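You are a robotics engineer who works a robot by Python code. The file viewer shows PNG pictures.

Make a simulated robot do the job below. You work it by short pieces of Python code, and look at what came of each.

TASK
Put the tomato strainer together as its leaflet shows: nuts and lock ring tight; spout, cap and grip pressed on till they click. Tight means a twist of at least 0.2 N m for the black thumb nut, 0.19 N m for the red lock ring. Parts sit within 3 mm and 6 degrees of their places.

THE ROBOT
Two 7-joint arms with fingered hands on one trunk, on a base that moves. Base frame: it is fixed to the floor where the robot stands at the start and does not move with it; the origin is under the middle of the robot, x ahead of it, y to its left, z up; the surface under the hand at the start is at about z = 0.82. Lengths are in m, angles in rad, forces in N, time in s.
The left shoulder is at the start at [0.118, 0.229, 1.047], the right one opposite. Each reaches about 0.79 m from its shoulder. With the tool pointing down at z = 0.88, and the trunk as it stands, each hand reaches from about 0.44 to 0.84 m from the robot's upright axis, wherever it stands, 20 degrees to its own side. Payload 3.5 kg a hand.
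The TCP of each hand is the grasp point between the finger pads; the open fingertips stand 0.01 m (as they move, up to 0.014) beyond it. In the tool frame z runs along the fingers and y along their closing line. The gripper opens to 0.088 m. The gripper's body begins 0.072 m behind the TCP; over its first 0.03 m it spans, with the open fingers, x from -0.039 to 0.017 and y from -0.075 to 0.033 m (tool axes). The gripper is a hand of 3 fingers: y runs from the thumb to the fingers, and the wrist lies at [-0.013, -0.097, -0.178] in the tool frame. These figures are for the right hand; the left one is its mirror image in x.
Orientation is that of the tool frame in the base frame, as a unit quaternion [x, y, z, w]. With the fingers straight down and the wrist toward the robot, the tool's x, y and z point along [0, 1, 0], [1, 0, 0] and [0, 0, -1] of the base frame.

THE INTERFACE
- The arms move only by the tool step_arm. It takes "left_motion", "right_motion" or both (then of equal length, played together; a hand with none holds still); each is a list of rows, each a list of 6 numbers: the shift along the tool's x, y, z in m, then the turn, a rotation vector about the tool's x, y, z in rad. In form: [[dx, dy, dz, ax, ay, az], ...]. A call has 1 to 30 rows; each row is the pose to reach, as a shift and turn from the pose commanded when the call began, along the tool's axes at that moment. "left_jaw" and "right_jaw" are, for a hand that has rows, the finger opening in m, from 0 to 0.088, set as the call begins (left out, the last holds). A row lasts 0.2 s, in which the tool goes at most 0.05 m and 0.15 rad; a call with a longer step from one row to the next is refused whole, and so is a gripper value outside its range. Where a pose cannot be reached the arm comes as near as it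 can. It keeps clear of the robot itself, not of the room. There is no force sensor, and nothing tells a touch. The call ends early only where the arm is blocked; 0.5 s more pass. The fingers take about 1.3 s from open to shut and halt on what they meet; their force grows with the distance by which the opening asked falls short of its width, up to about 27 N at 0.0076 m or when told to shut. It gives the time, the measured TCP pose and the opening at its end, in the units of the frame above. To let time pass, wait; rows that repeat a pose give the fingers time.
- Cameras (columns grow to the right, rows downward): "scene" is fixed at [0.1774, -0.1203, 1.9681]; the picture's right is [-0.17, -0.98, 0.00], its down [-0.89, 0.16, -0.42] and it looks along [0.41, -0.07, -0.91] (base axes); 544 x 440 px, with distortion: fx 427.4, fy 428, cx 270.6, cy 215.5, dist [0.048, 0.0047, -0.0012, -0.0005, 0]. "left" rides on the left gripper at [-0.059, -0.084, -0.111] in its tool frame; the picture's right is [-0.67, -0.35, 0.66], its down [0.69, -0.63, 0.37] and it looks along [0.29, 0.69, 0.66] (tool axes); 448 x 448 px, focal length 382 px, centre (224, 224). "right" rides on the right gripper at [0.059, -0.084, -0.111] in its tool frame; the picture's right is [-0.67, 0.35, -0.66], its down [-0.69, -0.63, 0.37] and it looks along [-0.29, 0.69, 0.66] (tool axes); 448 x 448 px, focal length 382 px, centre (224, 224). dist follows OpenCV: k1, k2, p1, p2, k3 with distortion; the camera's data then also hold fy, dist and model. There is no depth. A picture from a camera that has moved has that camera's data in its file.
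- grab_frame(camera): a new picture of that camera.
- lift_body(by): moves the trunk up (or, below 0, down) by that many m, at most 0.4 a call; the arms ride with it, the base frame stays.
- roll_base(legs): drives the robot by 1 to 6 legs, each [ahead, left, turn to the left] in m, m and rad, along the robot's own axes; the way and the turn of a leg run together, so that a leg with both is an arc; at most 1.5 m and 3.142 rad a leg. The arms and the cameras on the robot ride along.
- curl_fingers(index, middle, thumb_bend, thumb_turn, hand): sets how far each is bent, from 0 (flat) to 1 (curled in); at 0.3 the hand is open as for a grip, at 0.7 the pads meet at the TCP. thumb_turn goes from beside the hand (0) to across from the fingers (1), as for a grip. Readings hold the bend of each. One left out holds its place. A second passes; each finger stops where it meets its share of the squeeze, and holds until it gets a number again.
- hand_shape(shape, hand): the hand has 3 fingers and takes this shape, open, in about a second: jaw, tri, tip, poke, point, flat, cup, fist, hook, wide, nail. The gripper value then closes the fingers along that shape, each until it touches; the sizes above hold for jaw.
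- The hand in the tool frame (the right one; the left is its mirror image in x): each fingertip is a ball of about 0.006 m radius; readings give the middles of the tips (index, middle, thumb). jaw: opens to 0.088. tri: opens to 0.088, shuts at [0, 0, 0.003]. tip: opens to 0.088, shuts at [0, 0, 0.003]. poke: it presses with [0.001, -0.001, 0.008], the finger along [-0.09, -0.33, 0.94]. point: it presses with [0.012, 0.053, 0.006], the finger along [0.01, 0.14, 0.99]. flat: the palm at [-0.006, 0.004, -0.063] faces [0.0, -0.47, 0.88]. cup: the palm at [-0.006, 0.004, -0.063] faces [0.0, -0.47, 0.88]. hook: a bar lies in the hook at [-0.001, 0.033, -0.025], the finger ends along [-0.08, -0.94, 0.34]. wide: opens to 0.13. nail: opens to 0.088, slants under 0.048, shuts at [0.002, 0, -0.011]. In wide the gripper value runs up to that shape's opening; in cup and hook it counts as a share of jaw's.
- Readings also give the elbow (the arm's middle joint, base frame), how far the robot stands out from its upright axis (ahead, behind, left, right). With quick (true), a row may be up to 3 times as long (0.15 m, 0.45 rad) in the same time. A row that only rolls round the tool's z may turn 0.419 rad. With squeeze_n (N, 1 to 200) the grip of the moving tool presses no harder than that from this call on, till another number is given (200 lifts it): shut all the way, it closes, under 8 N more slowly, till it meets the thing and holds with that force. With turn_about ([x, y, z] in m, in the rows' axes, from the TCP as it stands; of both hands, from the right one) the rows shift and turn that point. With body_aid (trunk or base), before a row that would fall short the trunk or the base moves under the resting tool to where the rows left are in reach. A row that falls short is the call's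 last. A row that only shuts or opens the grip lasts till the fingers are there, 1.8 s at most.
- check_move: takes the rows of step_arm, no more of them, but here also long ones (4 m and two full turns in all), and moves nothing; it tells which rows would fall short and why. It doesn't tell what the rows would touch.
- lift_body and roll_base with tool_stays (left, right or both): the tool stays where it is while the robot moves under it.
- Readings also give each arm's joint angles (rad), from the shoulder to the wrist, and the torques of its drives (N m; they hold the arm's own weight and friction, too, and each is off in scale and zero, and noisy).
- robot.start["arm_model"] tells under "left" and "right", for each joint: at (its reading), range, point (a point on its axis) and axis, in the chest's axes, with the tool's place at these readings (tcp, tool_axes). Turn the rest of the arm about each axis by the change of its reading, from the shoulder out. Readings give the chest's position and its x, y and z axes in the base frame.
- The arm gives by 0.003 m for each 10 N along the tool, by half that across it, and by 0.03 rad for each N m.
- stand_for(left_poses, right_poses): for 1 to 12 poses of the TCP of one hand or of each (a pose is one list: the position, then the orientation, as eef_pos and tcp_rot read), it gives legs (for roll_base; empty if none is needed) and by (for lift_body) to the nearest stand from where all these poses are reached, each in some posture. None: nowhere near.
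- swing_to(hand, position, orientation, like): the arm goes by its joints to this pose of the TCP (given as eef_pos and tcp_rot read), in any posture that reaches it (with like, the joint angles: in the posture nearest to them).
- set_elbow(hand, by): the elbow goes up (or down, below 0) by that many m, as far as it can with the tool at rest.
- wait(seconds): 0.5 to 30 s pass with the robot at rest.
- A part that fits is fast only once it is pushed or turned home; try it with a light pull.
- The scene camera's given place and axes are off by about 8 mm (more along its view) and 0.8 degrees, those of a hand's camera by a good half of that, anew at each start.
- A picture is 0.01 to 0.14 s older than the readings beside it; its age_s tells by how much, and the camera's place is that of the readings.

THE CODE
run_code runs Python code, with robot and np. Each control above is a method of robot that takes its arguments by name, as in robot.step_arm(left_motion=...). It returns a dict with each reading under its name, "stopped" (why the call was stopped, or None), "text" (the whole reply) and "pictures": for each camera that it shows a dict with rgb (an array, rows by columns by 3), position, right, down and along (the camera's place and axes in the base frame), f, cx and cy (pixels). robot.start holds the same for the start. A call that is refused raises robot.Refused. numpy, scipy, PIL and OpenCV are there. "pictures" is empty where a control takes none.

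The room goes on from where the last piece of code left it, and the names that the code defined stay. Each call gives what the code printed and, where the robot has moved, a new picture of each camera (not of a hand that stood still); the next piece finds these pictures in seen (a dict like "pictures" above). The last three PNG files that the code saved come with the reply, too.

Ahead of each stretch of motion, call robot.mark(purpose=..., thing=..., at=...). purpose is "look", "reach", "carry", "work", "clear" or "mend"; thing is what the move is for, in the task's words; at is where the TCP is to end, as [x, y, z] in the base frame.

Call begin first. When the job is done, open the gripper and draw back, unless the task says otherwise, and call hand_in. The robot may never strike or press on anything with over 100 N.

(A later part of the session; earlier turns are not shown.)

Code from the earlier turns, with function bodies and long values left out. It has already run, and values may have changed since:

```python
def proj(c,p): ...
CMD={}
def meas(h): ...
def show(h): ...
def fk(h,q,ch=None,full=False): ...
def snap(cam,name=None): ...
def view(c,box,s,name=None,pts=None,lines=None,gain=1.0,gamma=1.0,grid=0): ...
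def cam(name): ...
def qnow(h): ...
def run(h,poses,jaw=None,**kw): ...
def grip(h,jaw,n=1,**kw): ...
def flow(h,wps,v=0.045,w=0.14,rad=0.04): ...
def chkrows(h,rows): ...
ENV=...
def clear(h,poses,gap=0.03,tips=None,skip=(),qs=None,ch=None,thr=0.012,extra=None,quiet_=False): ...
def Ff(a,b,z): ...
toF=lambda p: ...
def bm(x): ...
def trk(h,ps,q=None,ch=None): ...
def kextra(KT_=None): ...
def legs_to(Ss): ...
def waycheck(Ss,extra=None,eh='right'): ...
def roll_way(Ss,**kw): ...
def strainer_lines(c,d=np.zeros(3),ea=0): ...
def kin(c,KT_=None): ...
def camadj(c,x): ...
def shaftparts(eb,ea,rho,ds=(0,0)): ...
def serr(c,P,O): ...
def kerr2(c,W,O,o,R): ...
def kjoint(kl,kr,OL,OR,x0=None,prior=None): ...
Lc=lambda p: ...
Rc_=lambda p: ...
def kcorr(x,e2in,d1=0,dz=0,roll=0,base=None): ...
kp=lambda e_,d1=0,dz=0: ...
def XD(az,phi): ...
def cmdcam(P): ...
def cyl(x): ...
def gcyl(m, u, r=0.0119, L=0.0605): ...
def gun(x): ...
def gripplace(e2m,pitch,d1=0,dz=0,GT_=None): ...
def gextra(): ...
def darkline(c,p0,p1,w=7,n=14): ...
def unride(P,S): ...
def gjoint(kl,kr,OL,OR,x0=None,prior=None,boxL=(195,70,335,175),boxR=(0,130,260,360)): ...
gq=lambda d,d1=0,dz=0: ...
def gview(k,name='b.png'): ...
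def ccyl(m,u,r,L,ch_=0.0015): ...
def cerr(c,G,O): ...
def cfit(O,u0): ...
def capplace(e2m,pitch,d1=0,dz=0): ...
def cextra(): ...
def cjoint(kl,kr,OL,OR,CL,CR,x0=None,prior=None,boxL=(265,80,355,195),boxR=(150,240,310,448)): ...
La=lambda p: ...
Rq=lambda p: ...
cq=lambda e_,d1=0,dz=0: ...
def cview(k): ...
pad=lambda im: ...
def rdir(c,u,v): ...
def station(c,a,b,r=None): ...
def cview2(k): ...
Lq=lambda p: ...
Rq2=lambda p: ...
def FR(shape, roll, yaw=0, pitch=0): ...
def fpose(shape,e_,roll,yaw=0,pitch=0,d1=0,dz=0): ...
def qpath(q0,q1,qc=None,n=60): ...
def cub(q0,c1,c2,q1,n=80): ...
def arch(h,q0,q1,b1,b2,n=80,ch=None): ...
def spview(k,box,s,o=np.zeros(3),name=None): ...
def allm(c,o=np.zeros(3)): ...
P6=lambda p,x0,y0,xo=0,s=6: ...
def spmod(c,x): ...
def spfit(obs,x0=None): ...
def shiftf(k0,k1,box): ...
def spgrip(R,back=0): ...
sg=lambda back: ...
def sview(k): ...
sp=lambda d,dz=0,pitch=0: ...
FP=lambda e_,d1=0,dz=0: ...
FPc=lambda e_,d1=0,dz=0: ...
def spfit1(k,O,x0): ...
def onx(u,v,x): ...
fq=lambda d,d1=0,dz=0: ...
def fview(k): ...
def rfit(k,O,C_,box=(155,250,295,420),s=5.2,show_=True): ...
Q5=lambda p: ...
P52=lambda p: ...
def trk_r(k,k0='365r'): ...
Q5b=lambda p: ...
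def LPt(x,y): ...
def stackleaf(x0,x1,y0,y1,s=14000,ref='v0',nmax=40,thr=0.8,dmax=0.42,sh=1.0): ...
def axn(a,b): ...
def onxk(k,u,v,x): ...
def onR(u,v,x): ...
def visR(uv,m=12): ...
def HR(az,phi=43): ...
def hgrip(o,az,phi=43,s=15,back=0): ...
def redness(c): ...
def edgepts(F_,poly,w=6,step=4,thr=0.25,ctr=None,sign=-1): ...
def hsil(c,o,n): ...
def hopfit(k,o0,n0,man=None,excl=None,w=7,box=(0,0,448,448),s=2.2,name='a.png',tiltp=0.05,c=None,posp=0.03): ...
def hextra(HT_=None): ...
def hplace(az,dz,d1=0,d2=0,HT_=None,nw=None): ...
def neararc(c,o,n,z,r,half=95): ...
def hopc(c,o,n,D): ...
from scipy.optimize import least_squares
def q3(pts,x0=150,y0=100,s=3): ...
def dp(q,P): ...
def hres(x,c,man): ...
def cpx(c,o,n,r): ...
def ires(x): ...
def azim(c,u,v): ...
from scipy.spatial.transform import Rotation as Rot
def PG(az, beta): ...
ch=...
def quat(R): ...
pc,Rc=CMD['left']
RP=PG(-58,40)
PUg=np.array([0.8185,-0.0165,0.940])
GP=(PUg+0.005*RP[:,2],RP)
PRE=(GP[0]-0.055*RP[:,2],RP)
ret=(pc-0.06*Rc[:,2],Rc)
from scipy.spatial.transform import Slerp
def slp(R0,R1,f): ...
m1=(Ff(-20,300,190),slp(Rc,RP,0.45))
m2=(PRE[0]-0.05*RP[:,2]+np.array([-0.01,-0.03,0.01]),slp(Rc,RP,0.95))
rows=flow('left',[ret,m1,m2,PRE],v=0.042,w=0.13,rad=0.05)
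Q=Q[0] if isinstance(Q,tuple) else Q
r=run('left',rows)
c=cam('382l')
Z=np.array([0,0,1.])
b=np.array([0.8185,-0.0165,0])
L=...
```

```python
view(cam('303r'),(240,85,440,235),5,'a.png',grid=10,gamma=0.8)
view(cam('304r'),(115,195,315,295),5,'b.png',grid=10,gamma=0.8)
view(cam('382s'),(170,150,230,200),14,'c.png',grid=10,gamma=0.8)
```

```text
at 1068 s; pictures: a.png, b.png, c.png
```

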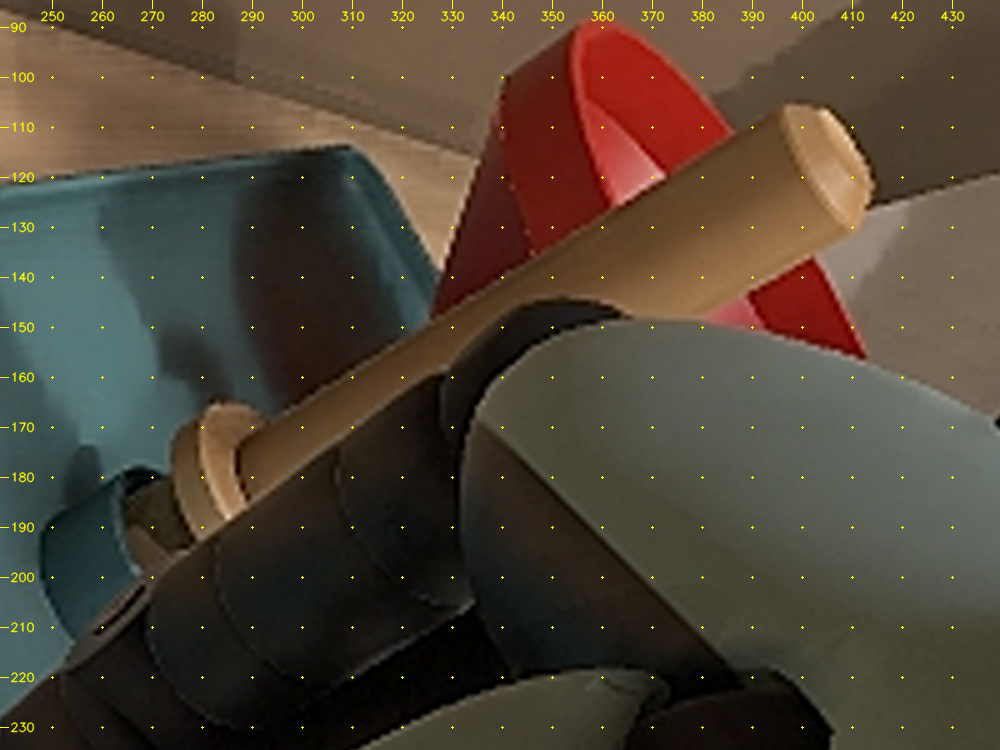

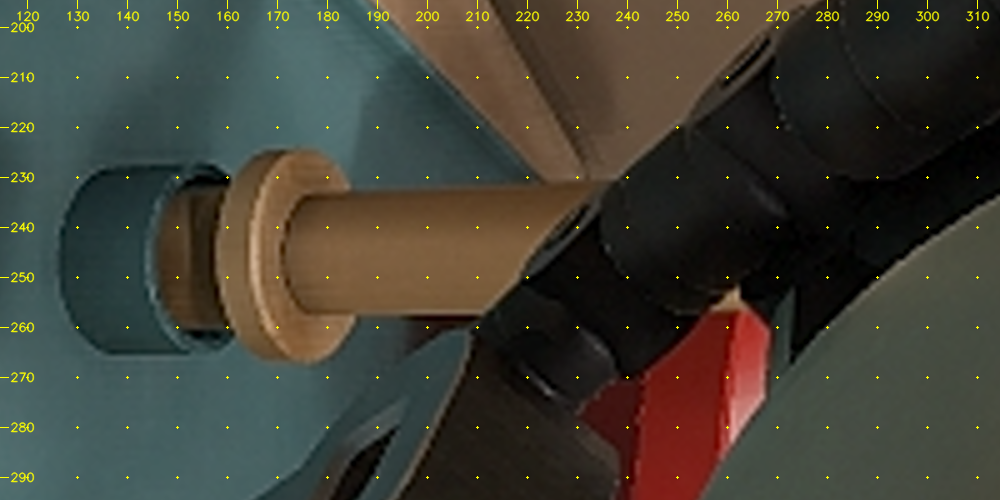

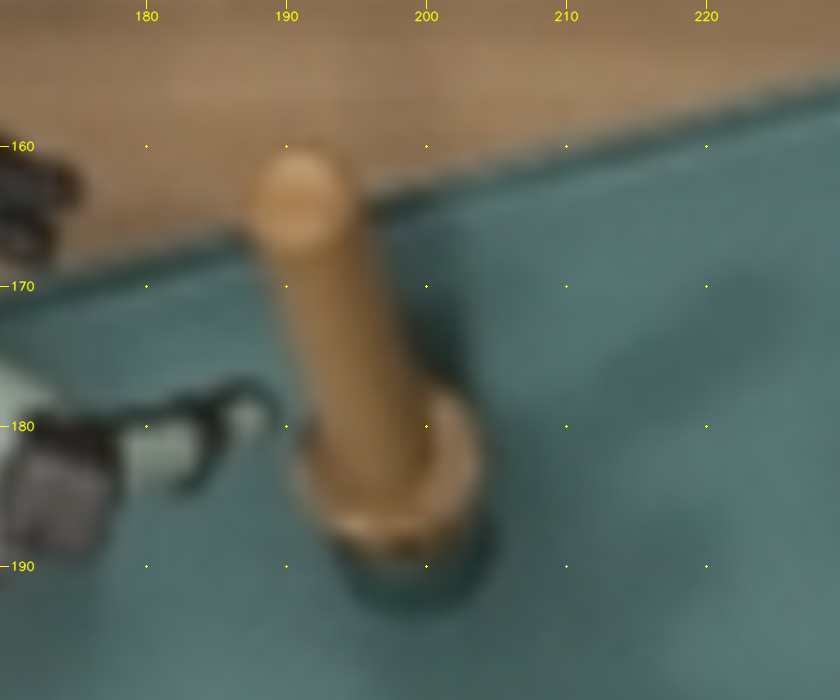

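```python
from scipy.spatial import ConvexHull
def hullp(P):
    P=np.vstack(P); h=ConvexHull(P); v=P[h.vertices]; return np.vstack([v,v[:1]])
def pusc(c,o,n,D):
    # o = centre of collar top
    f=lambda z,r: cpx(c,o+n*z/1000,n,r/1000)
    m={'top':f(D['zt'],D['rt']),'ch':f(D['zc'],D['rh']),'j':f(0,D['rh']),'ct':f(0,D['rc']),'cb':f(-D['tc'],D['rc']),'lt':f(-D['tc'],D['rl']),'lb':f(-D['Lb']+D.get('cl',0),D['rl'])}
    m['h']=hullp([m['ch'],m['j']]); m['c']=hullp([m['ct'],m['cb']]); m['l']=hullp([m['lt'],m['lb']])
    return m
OB={'382l':{'ch':[(297.5,290),(301,299),(310,307.5),(322,313),(334,314.3),(345,310.5),(351.5,302),(352,295)],
 'top':[(309,282),(313,291),(322,297),(332,298.5),(342,295),(345.5,289),(341,279),(330,272),(318,271)],
 'h':[(285,320),(269.5,366),(338,329),(305,396)],'j':[(268,422),(279,426),(290,422.5)],'ct':[(310,413),(307,428),(298,437.5),(285,441.5),(270,440.5),(256,433)]},
 '304r':{'h':[(186,233),(226,231),(186,257.3),(210,257.5)],'j':[(171,245)],'ct':[(165,246)],'c':[(172,224.7),(174,267.2),(157.8,246)],'l':[(155,231.7),(155,260.6)]},
 '303r':{'h':[(386,111),(330,145),(295,166.5),(401,136),(380,147)],'ch':[(396,109),(399,118),(404,126)],'ct':[(279.5,174),(281,182)],'top':[(411,114),(413.5,119)]}}
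keys=['zt','rt','zc','rh','rc','tc','rl']
def pres(x):
    D=dict(zip(keys,x[3:10])); D['Lb']=45; out=[]
    for i,(k,v) in enumerate(OB.items()):
        o=x[:3]/1000+(0 if i==0 else x[10+3*(i-1):13+3*(i-1)]/1000)
        m=pusc(cam(k),o,Z,D)
        for kk,pp in v.items(): out+=[dp(np.array(q)-0.5,m[kk]) for q in pp]
    return np.r_[out,x[10:]/2.5*0.6]
s=least_squares(pres,np.r_[818.5,-17.5,870,107,7,103,10.7,18.5,7,13,np.zeros(6)])
print(np.round(s.x,1),np.sqrt(np.mean(s.fun**2)))
PD_=dict(zip(keys,s.x[3:10])); PD_['Lb']=s.x[2]-826.5; PO=s.x[:3]/1000
m=pusc(c,PO,Z,PD_); view(c,(230,255,380,448),5,'b.png',gamma=0.9,lines=[m[k] for k in ('top','ch','h','ct','cb')])
m=pusc(cam('304r'),PO+s.x[10:13]/1000,Z,PD_); view(cam('304r'),(115,195,315,295),5,'a.png',gamma=0.8,lines=[m[k] for k in ('h','ct','cb','l')])
print(PD_)
```

```text
[819.5 -17.5 868.6 107.5   7.1 103.1  10.9  19.1   7.6  13.2  -0.4  -0.9  -0.1  -0.2   0.8   0.7] 0.3984605110641125
{'zt': np.float64(107.53895057011789), 'rt': np.float64(7.13956923581252), 'zc': np.float64(103.07580705806161), 'rh': np.float64(10.938257760067996), 'rc': np.float64(19.08764889231641), 'tc': np.float64(7.6496134699661855), 'rl': np.float64(13.200283285496834), 'Lb': np.float64(42.081235221376005)}
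at 1068 s; pictures: b.png, a.png
```

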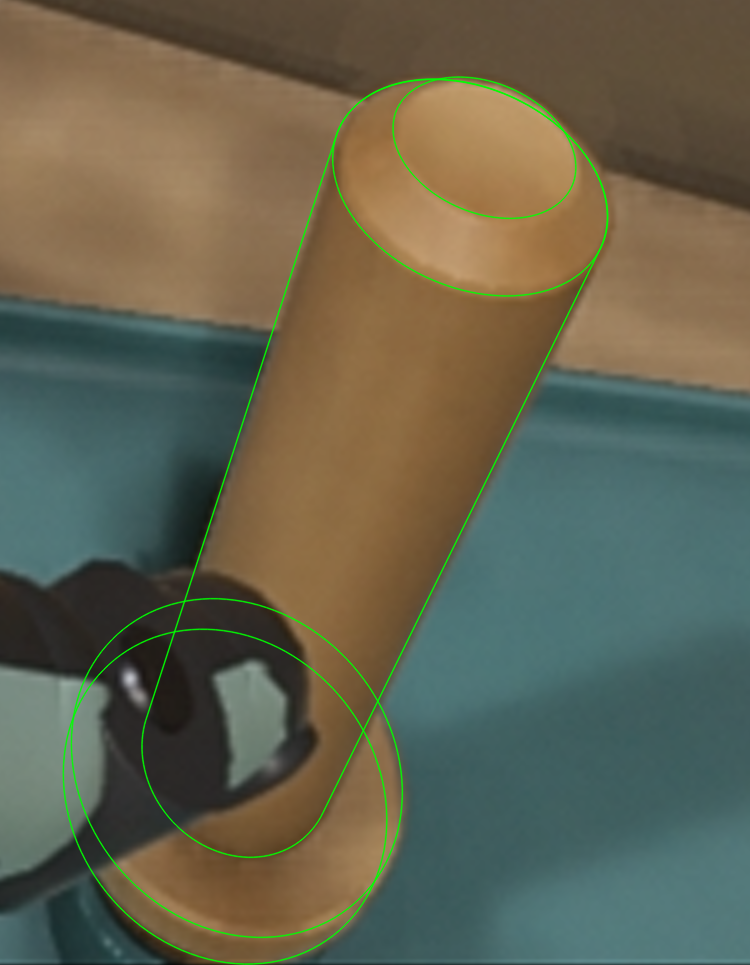

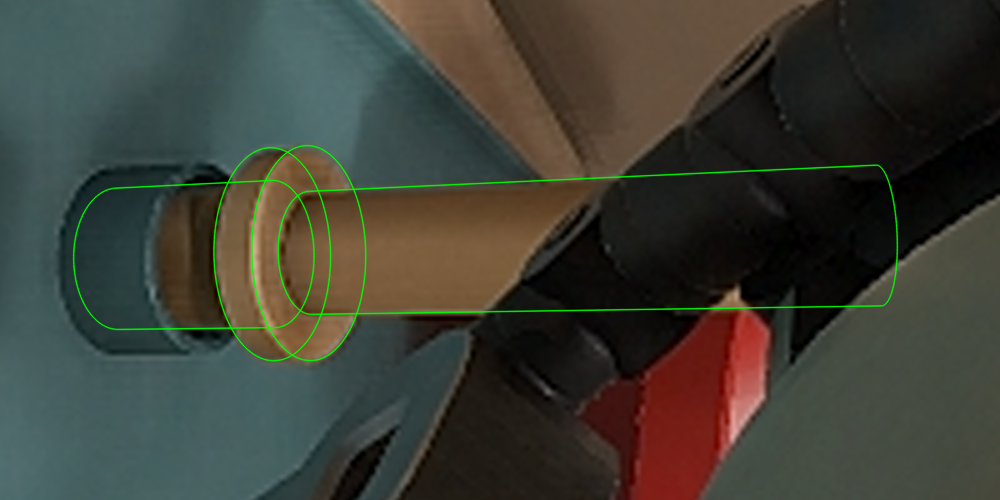

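```python
err=meas('left')[0]-CMD['left'][0]
PUg=np.array([0.8195,-0.0175,0.941])
GP=(PUg+0.005*RP[:,2]+0.001*RP[:,1]-np.array([0.0023,0.0015,-0.0019]),RP)
pc,Rc=CMD['left']
rows=[(pc+(GP[0]-pc)*f,RP) for f in (0.4,0.8,1.0)]
robot.mark(purpose='reach',thing='wooden pusher',at=[float(x) for x in GP[0]])
r=run('left',rows)
snap('left','383l')
r=grip('left',0.0,squeeze_n=10)
snap('left','384l')
view(cam('383l'),(130,190,380,448),3.6,'a.png',grid=20,gamma=0.8); view(cam('384l'),(130,190,380,448),3.6,'b.png',grid=20,gamma=0.8)
```

```text
left t 1071.6 pos [ 0.8212 -0.0207  0.9363] err [ 1.1222  1.0183 -3.3861] rot err [0.0129 0.0857 0.032 ] gap 0.0153 
   q [1.585, 1.915, -1.424, 1.911, 1.056, -0.646, 2.384] tau [6.89, 5.38, 6.28, -1.56, -0.19, 0.12, -0.07]
tips [[-0.0048, 0.0082, 0.0037], [0.009, 0.0134, 0.0039], [0.0004, -0.0181, 0.0027]] bend [0.68, 0.63, 0.59, 1.0]
at 1072 s; pictures: scene, left, a.png, b.png
```

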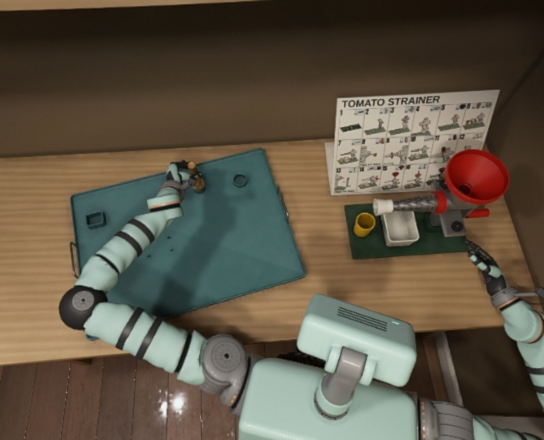

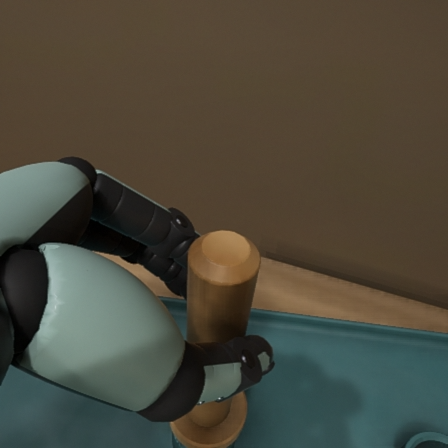

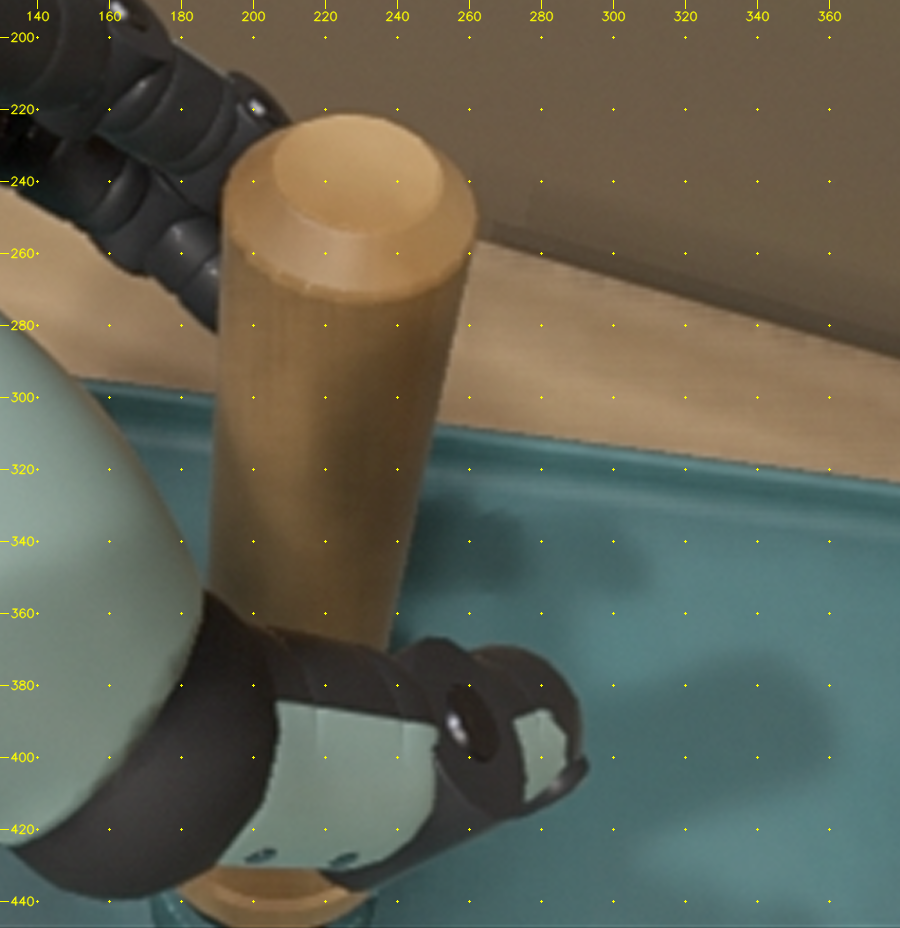

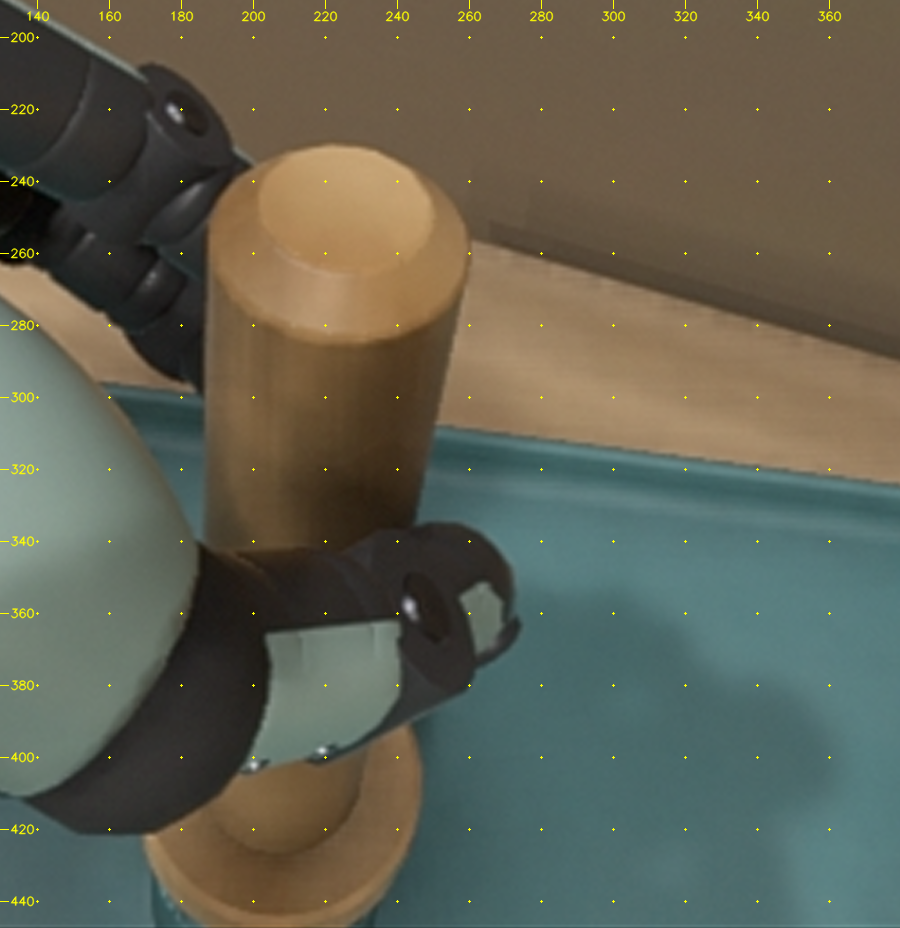

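```python
pc,Rc=CMD['left']
robot.mark(purpose='carry',thing='wooden pusher',at=[float(x) for x in Ff(0,0,174)])
rows=[(pc+np.array([0,0,z]),Rc) for z in (0.006,0.015,0.027,0.040)]
r=run('left',rows); show('left')
snap('left','385l'); snap('scene','385s')
view(cam('385l'),(140,215,300,448),4.2,'a.png',grid=10,gamma=0.8)
```

```text
left t 1072.9 pos [ 0.8215 -0.0217  0.9783] err [ 1.4222  0.0183 -1.3861] rot err [0.0129 0.0857 0.032 ] gap 0.0057 
   q [1.642, 1.936, -1.36, 1.894, 1.264, -0.731, 2.236] tau [6.39, 4.14, 6.06, -1.77, -0.31, 0.26, 0.01]
at 1073 s; pictures: scene, left, a.png
```

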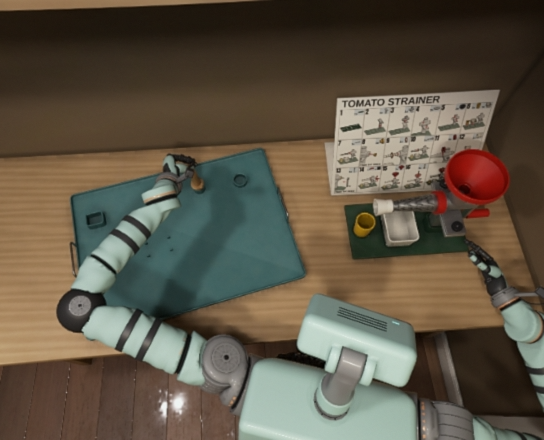

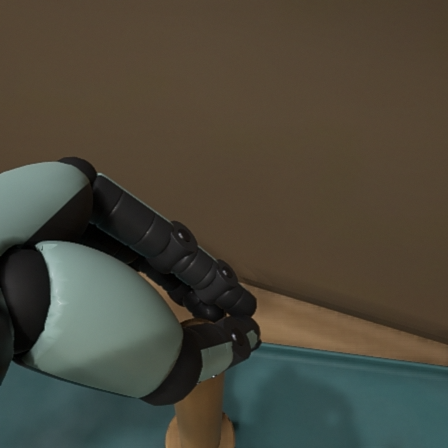

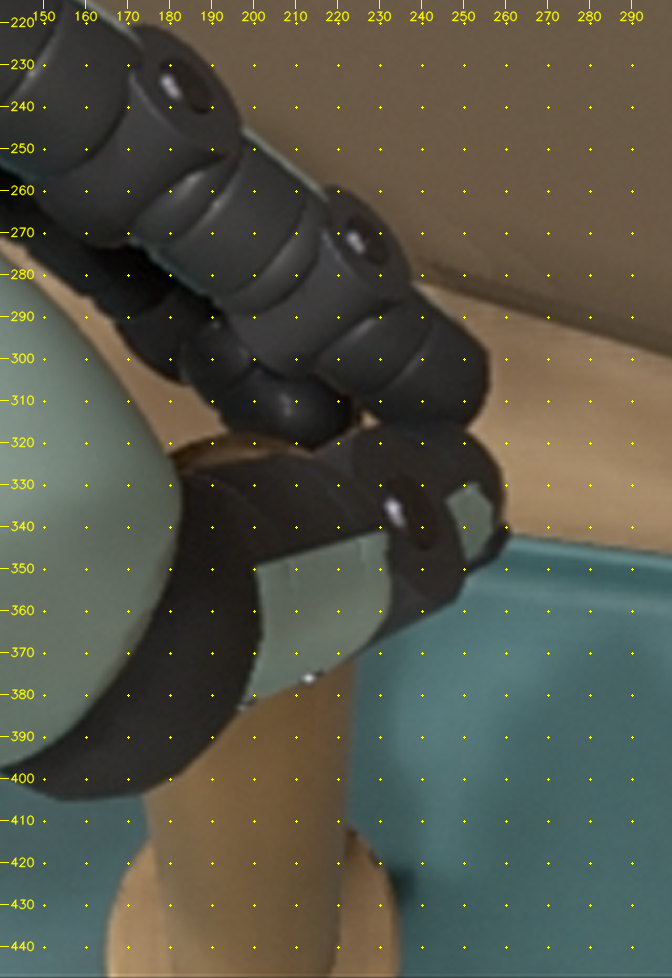

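```python
print(r['left_fingertips'],r['left_bend'])
def pfit(k,ob,o0,n0=Z,D=None,tp=0.2,name=None,box=(140,200,300,448),s=4):
    c=cam(k); D=D or PD_
    def f(x):
        n=n0+np.array([x[3],x[4],0]); n/=np.linalg.norm(n)
        m=pusc(c,x[:3],n,D)
        return np.r_[[dp(np.array(q)-0.5,m[kk]) for kk,pp in ob.items() for q in pp],x[3]/tp*0.5,x[4]/tp*0.5]
    s_=least_squares(f,np.r_[o0,0,0],x_scale=[.001]*3+[.01]*2)
    n=n0+np.array([s_.x[3],s_.x[4],0]); n/=np.linalg.norm(n)
    if name:
        m=pusc(c,s_.x[:3],n,D); view(c,box,s,name,gamma=0.8,lines=[m[kk] for kk in ('top','ch','h','ct','cb','lb')])
    print(k,'rms',round(np.sqrt(np.mean(s_.fun**2)),2),'collar',np.round(s_.x[:3],4),'tilt',np.round(np.degrees(n[:2]),1))
    return s_.x[:3],n
def toolof(k):
    c=cam(k)
    Rcam=np.c_[c['right'],c['down'],c['along']]
    A=np.array([[-0.67,-0.35,0.66],[0.69,-0.63,0.37],[0.29,0.69,0.66]]).T
    u,_,vt=np.linalg.svd(Rcam@A.T); R=u@vt
    return np.array(c['position'])-R@np.array([-0.059,-0.084,-0.111]),R
f36=lambda pts: [(130+x/3.6,190+y/3.6) for x,y in pts]
o3={'top':f36([(273,172),(300,130),(350,114),(410,135),(443,185),(420,222),(365,233),(300,215)]),'ch':f36([(222,205),(240,255),(290,290),(370,303),(440,283),(477,220)]),'h':f36([(218,330),(208,580),(462,300),(388,640)]),'cb':f36([(200,900),(270,928),(345,900)])}
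o4={'top':f36([(258,205),(285,162),(340,145),(400,165),(433,215),(410,260),(350,274),(285,252)]),'ch':f36([(208,240),(225,292),(275,330),(350,344),(430,320),(469,250)]),'h':f36([(205,400),(204,540),(452,350),(418,520)]),'j':f36([(225,828),(285,852),(345,830)]),'ct':f36([(422,790),(405,858),(350,903),(280,916),(200,895),(150,850)])}
for k,ob,nm in (('383l',o3,'a.png'),('384l',o4,'b.png')):
    o,n=pfit(k,ob,PO,name=nm); p,R=toolof(k)
    ot=R.T@(o-p); nt=R.T@n; t=-(ot[0])/nt[0]
    print('  tool: axis at x=0',np.round((ot+t*nt)*1000,1),'dir',np.round(nt,3),'tcp',np.round(p,4))
view(cam('385s'),(165,145,225,200),14,'c.png',grid=10,gamma=0.8)
```

```text
[[-0.0051, 0.0001, 0.0035], [0.0091, 0.0067, 0.0015], [-0.0001, -0.0091, 0.0009]] [0.71, 0.7, 0.65, 1.0]
383l rms 0.56 collar [ 0.8197 -0.0176  0.8675] tilt [-0.5 -0.1]
  tool: axis at x=0 [ -0.   -6.3 -12. ] dir [-0.762 -0.015 -0.647] tcp [ 0.8292 -0.0223  0.9358]
384l rms 0.75 collar [ 0.8177 -0.0182  0.8677] tilt [-1.7  0.4]
  tool: axis at x=0 [  0.   -9.6 -14.5] dir [-0.749 -0.027 -0.662] tcp [ 0.8293 -0.022   0.9359]
at 1073 s; pictures: a.png, b.png, c.png
```

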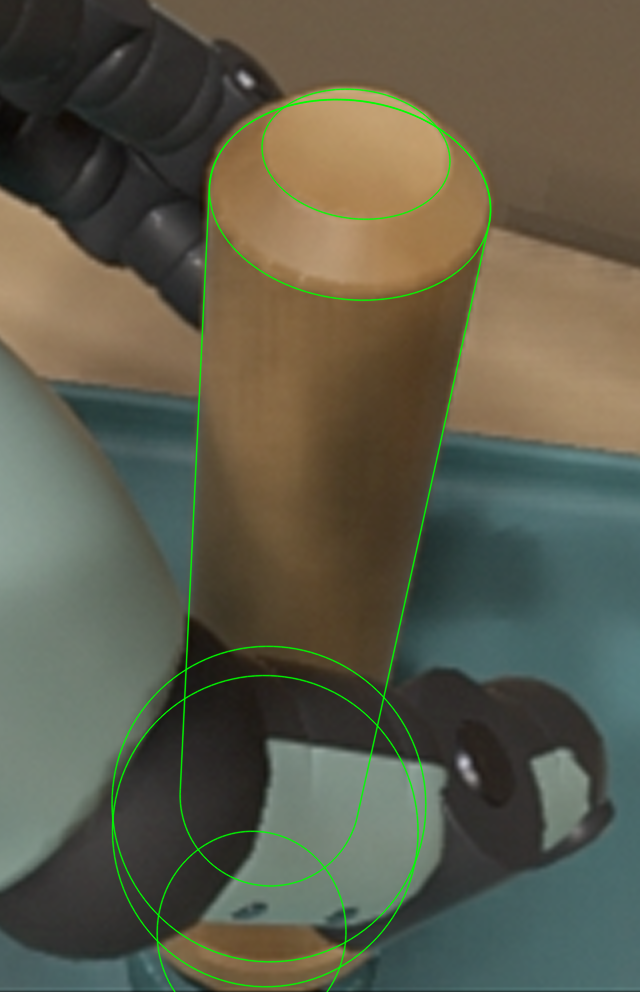

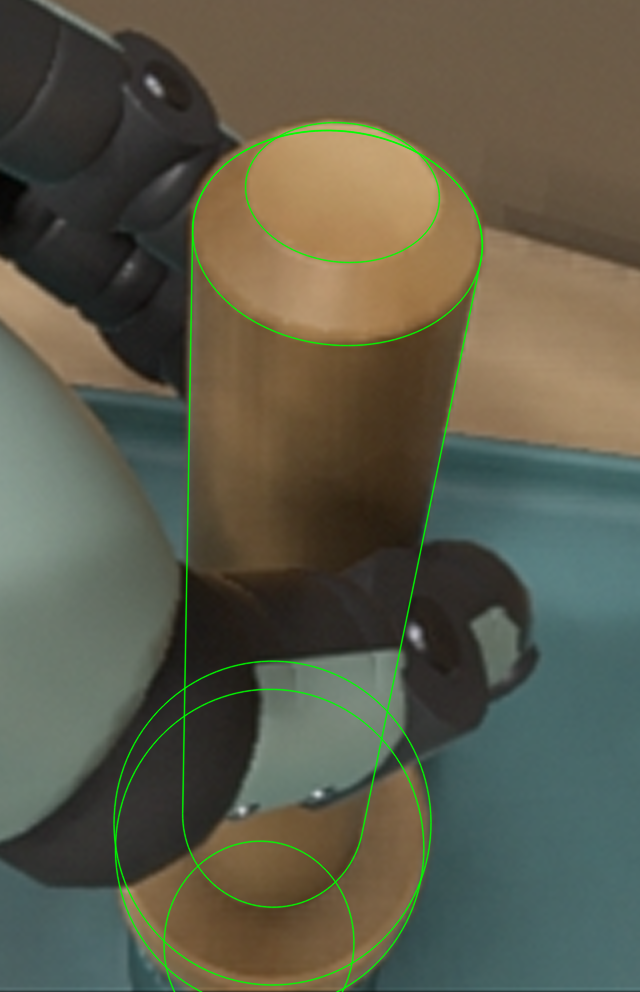

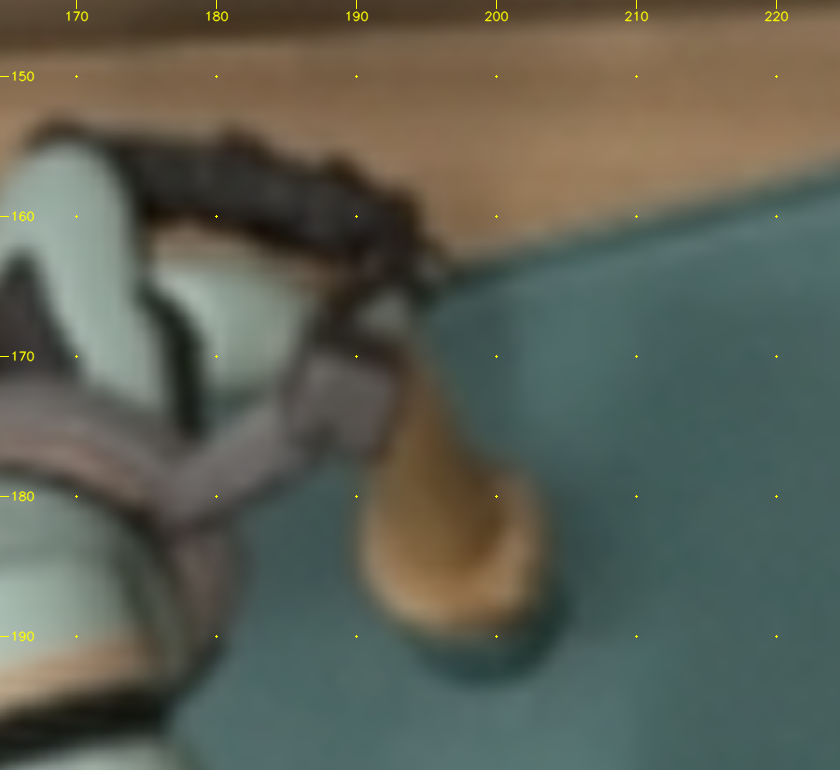

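```python
robot.mark(purpose='mend',thing='wooden pusher',at=[0.819,-0.014,0.943])
r=grip('left',0.05)
snap('left','386l'); snap('scene','386s')
view(cam('386l'),(140,288,300,448),6,'a.png',grid=10,gamma=0.8)
view(cam('386s'),(165,145,225,200),14,'c.png',grid=10,gamma=0.8)
```

```text
left t 1074.1 pos [ 0.8216 -0.0218  0.9778] err [ 1.5222 -0.0817 -1.8861] rot err [0.0129 0.0857 0.032 ] gap 0.0496 
   q [1.641, 1.936, -1.36, 1.894, 1.262, -0.731, 2.236] tau [6.83, 4.52, 6.37, -1.72, -0.28, 0.2, -0.02]
tips [[-0.0056, 0.0303, 0.0028], [0.01, 0.031, 0.0034], [0.0006, -0.0323, 0.0025]] bend [0.47, 0.47, 0.48, 1.0]
at 1074 s; pictures: scene, left, a.png, c.png
```

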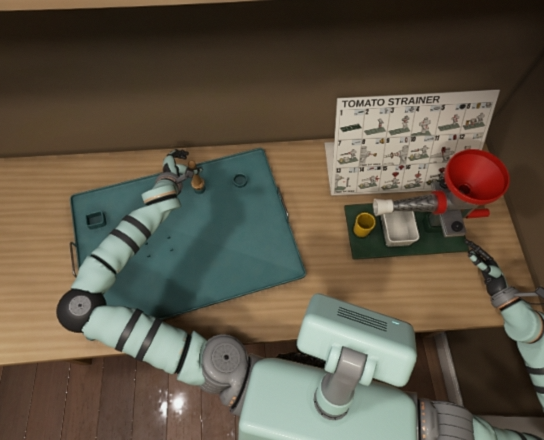

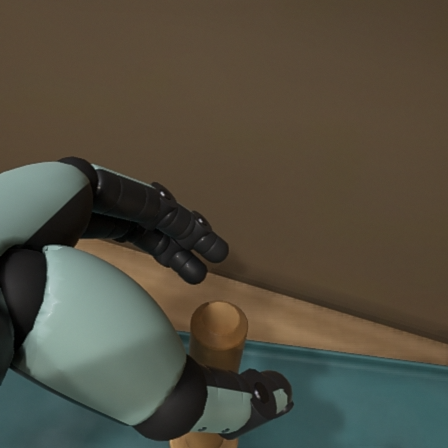

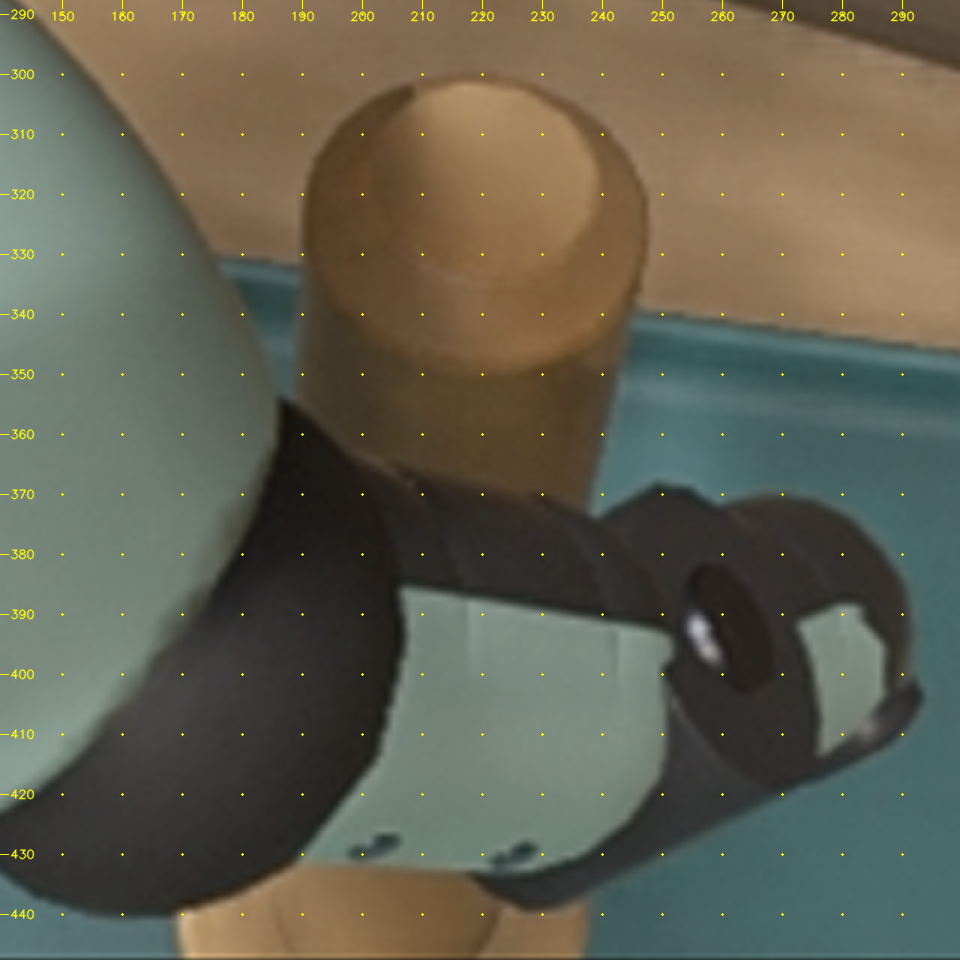

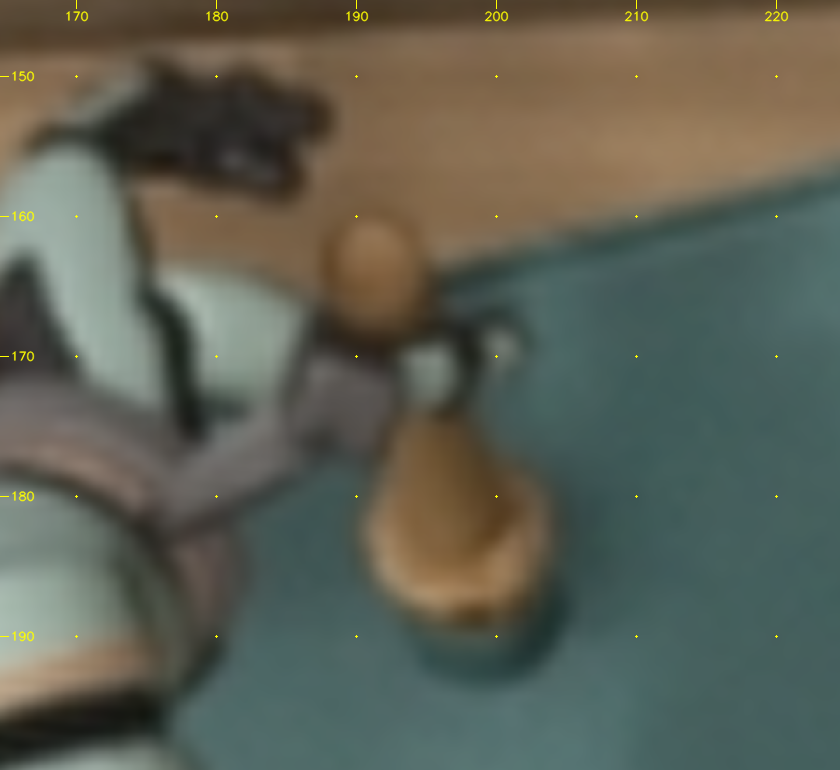

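```python
f6=lambda pts,x0=140,y0=288,s=6: [(x0+x/s,y0+y/s) for x,y in pts]
o6={'top':f6([(415,95),(475,80),(550,105),(597,180),(570,255),(490,288)]),'ch':f6([(303,220),(315,160),(360,110),(330,310),(400,360),(480,375),(570,358),(630,300),(648,225),(625,150)]),'h':f6([(297,390),(625,370),(590,500)]),'ct':f6([(178,925),(587,920)])}
o,n=pfit('386l',o6,PO,name='a.png',box=(140,288,300,448),s=5,tp=0.01)
p,R=meas('left'); ot=R.T@(o-p); nt=R.T@n
print('axis at x=0',(ot-ot[0]/nt[0]*nt)*1000)
```

```text
386l rms 0.5 collar [ 0.8195 -0.019   0.8701] tilt [-0.6 -0.2]
axis at x=0 [ 0.     -1.4402 -4.832 ]
at 1074 s; pictures: a.png
```

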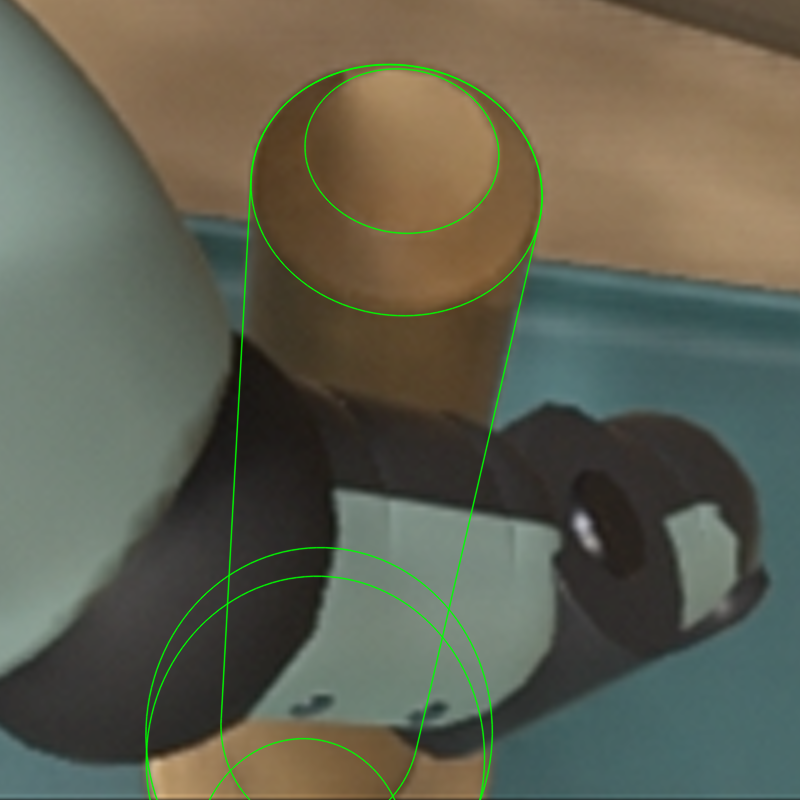

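```python
pc,Rc=CMD['left']
hd=np.array([np.cos(np.radians(-58)),np.sin(np.radians(-58)),0])
d=-0.0055*hd+0.0008*RP[:,1]
rows=[(pc+d*f+np.array([0,0,-z]),Rc) for f,z in ((0.6,0.012),(1,0.028),(1,0.038))]
r=run('left',rows)
snap('left','387l')
r=grip('left',0.0,squeeze_n=10)
snap('left','388l')
view(cam('387l'),(160,200,320,448),4,'a.png',grid=20,gamma=0.8); view(cam('388l'),(160,200,320,448),4,'b.png',grid=20,gamma=0.8)
```

```text
left t 1077.3 pos [ 0.8199 -0.0152  0.9386] err [ 2.0584  1.4301 -3.0861] rot err [-0.0779  0.136  -0.0103] gap 0.0166 
   q [1.56, 1.934, -1.401, 1.915, 1.073, -0.63, 2.36] tau [6.9, 5.7, 6.39, -1.73, -0.3, 0.16, 0.03]
tips [[-0.0052, 0.0123, 0.0025], [0.0099, 0.0123, 0.0028], [-0.0004, -0.0169, 0.0022]] bend [0.64, 0.65, 0.6, 1.0]
at 1077 s; pictures: scene, left, a.png, b.png
```

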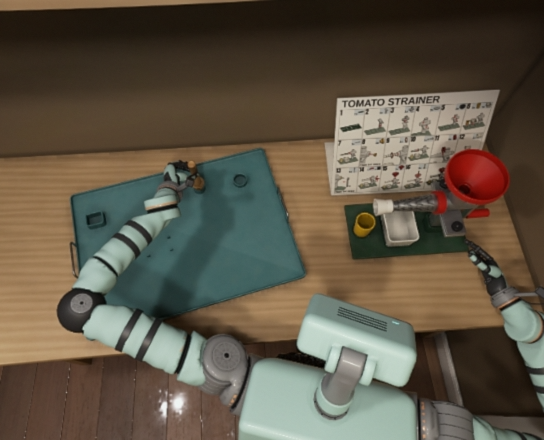

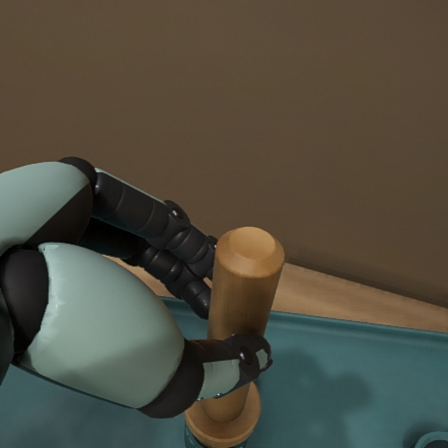

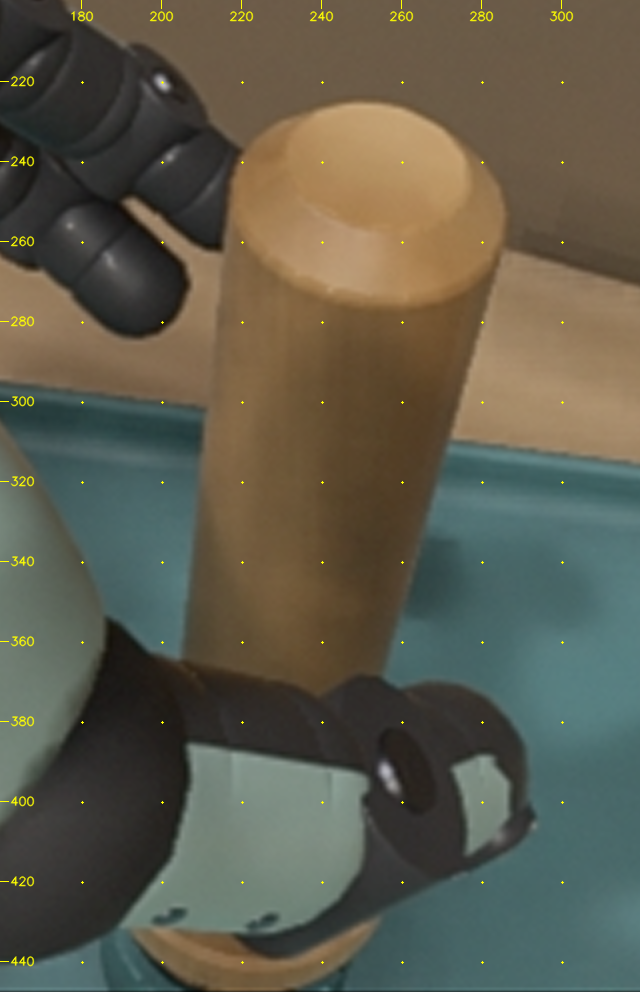

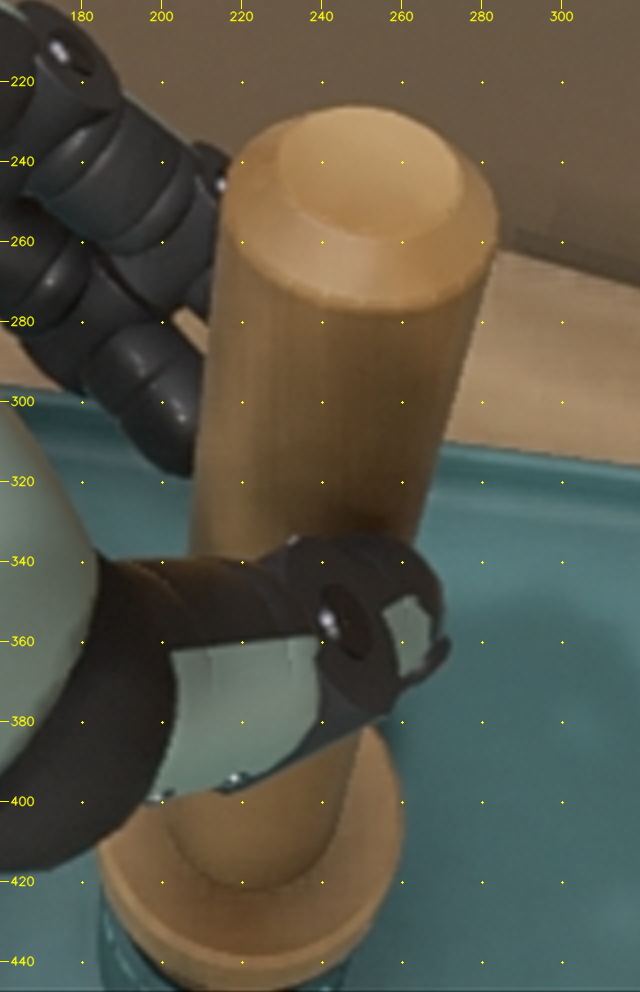

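```python
pc,Rc=CMD['left']
robot.mark(purpose='carry',thing='wooden pusher',at=[float(x) for x in Ff(0,0,174)])
rows=[(pc+np.array([0,0,z]),Rc) for z in (0.003,0.007,0.012)]
r=run('left',rows); show('left'); print(r['left_fingertips'])
snap('left','389l')
view(cam('389l'),(160,200,320,448),4,'a.png',grid=20,gamma=0.8)
```

```text
left t 1078.2 pos [ 0.82   -0.015   0.9508] err [ 2.1584  1.6301 -2.8861] rot err [-0.0779  0.136  -0.0103] gap 0.016 
   q [1.576, 1.939, -1.382, 1.906, 1.141, -0.653, 2.307] tau [7.36, 5.72, 6.67, -2.08, -0.24, 0.16, 0.0]
[[-0.0051, 0.0118, 0.0035], [0.0092, 0.0122, 0.0029], [-0.0004, -0.0169, 0.0022]]
at 1078 s; pictures: scene, left, a.png
```

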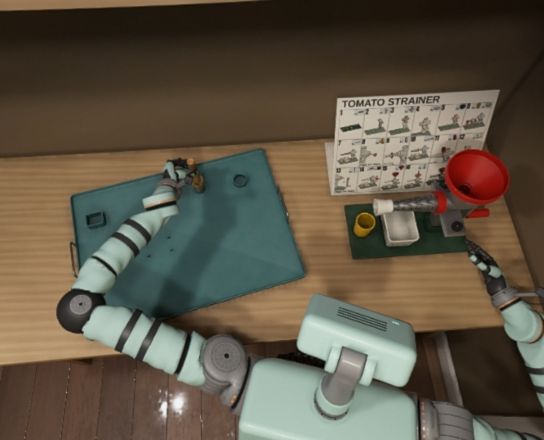

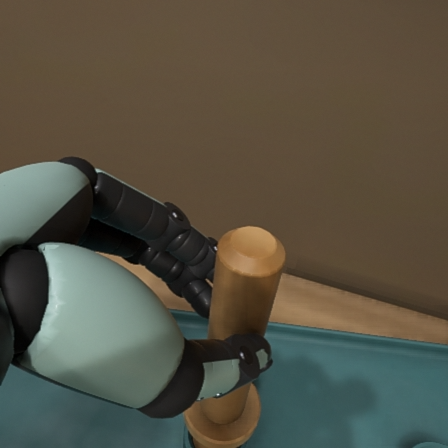

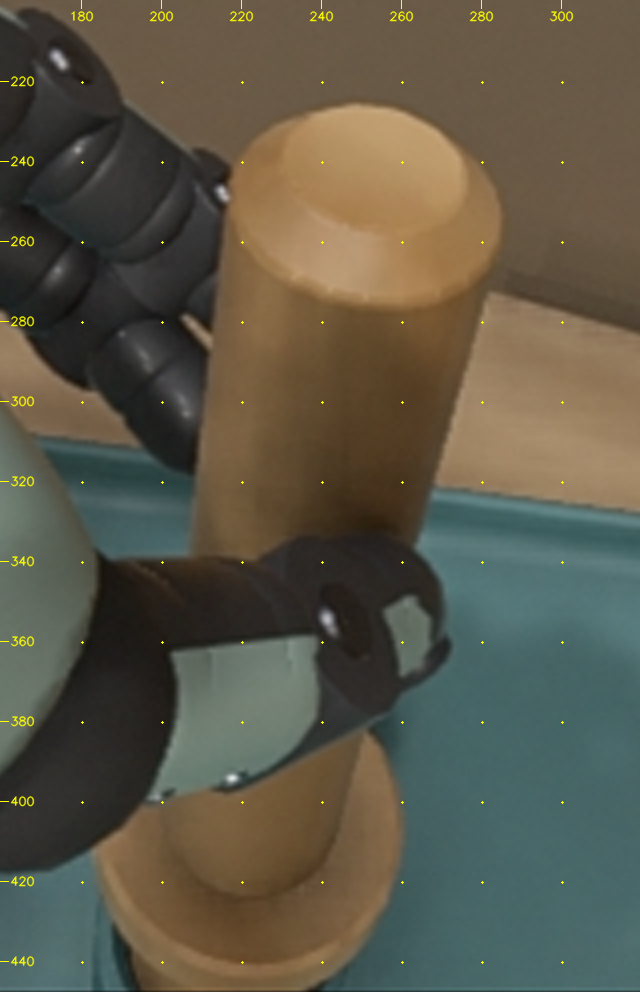

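```python
pc,Rc=CMD['left']
rows=[(pc+np.array([0,0,z]),Rc) for z in (0.006,0.015,0.028)]
r=run('left',rows); show('left'); print(r['left_fingertips'])
snap('left','390l')
view(cam('390l'),(160,200,320,448),4,'a.png',grid=20,gamma=0.8)
```

```text
left t 1079.3 pos [ 0.8185 -0.0152  0.9803] err [ 0.6584  1.4301 -1.3861] rot err [0.1038 0.0353 0.0744] gap 0.016 
   q [1.614, 1.953, -1.333, 1.895, 1.283, -0.721, 2.21] tau [6.67, 5.55, 6.62, -2.11, -0.21, 0.29, 0.01]
[[-0.0051, 0.0118, 0.0035], [0.0092, 0.0122, 0.0029], [-0.0004, -0.0169, 0.0022]]
at 1079 s; pictures: scene, left, a.png
```

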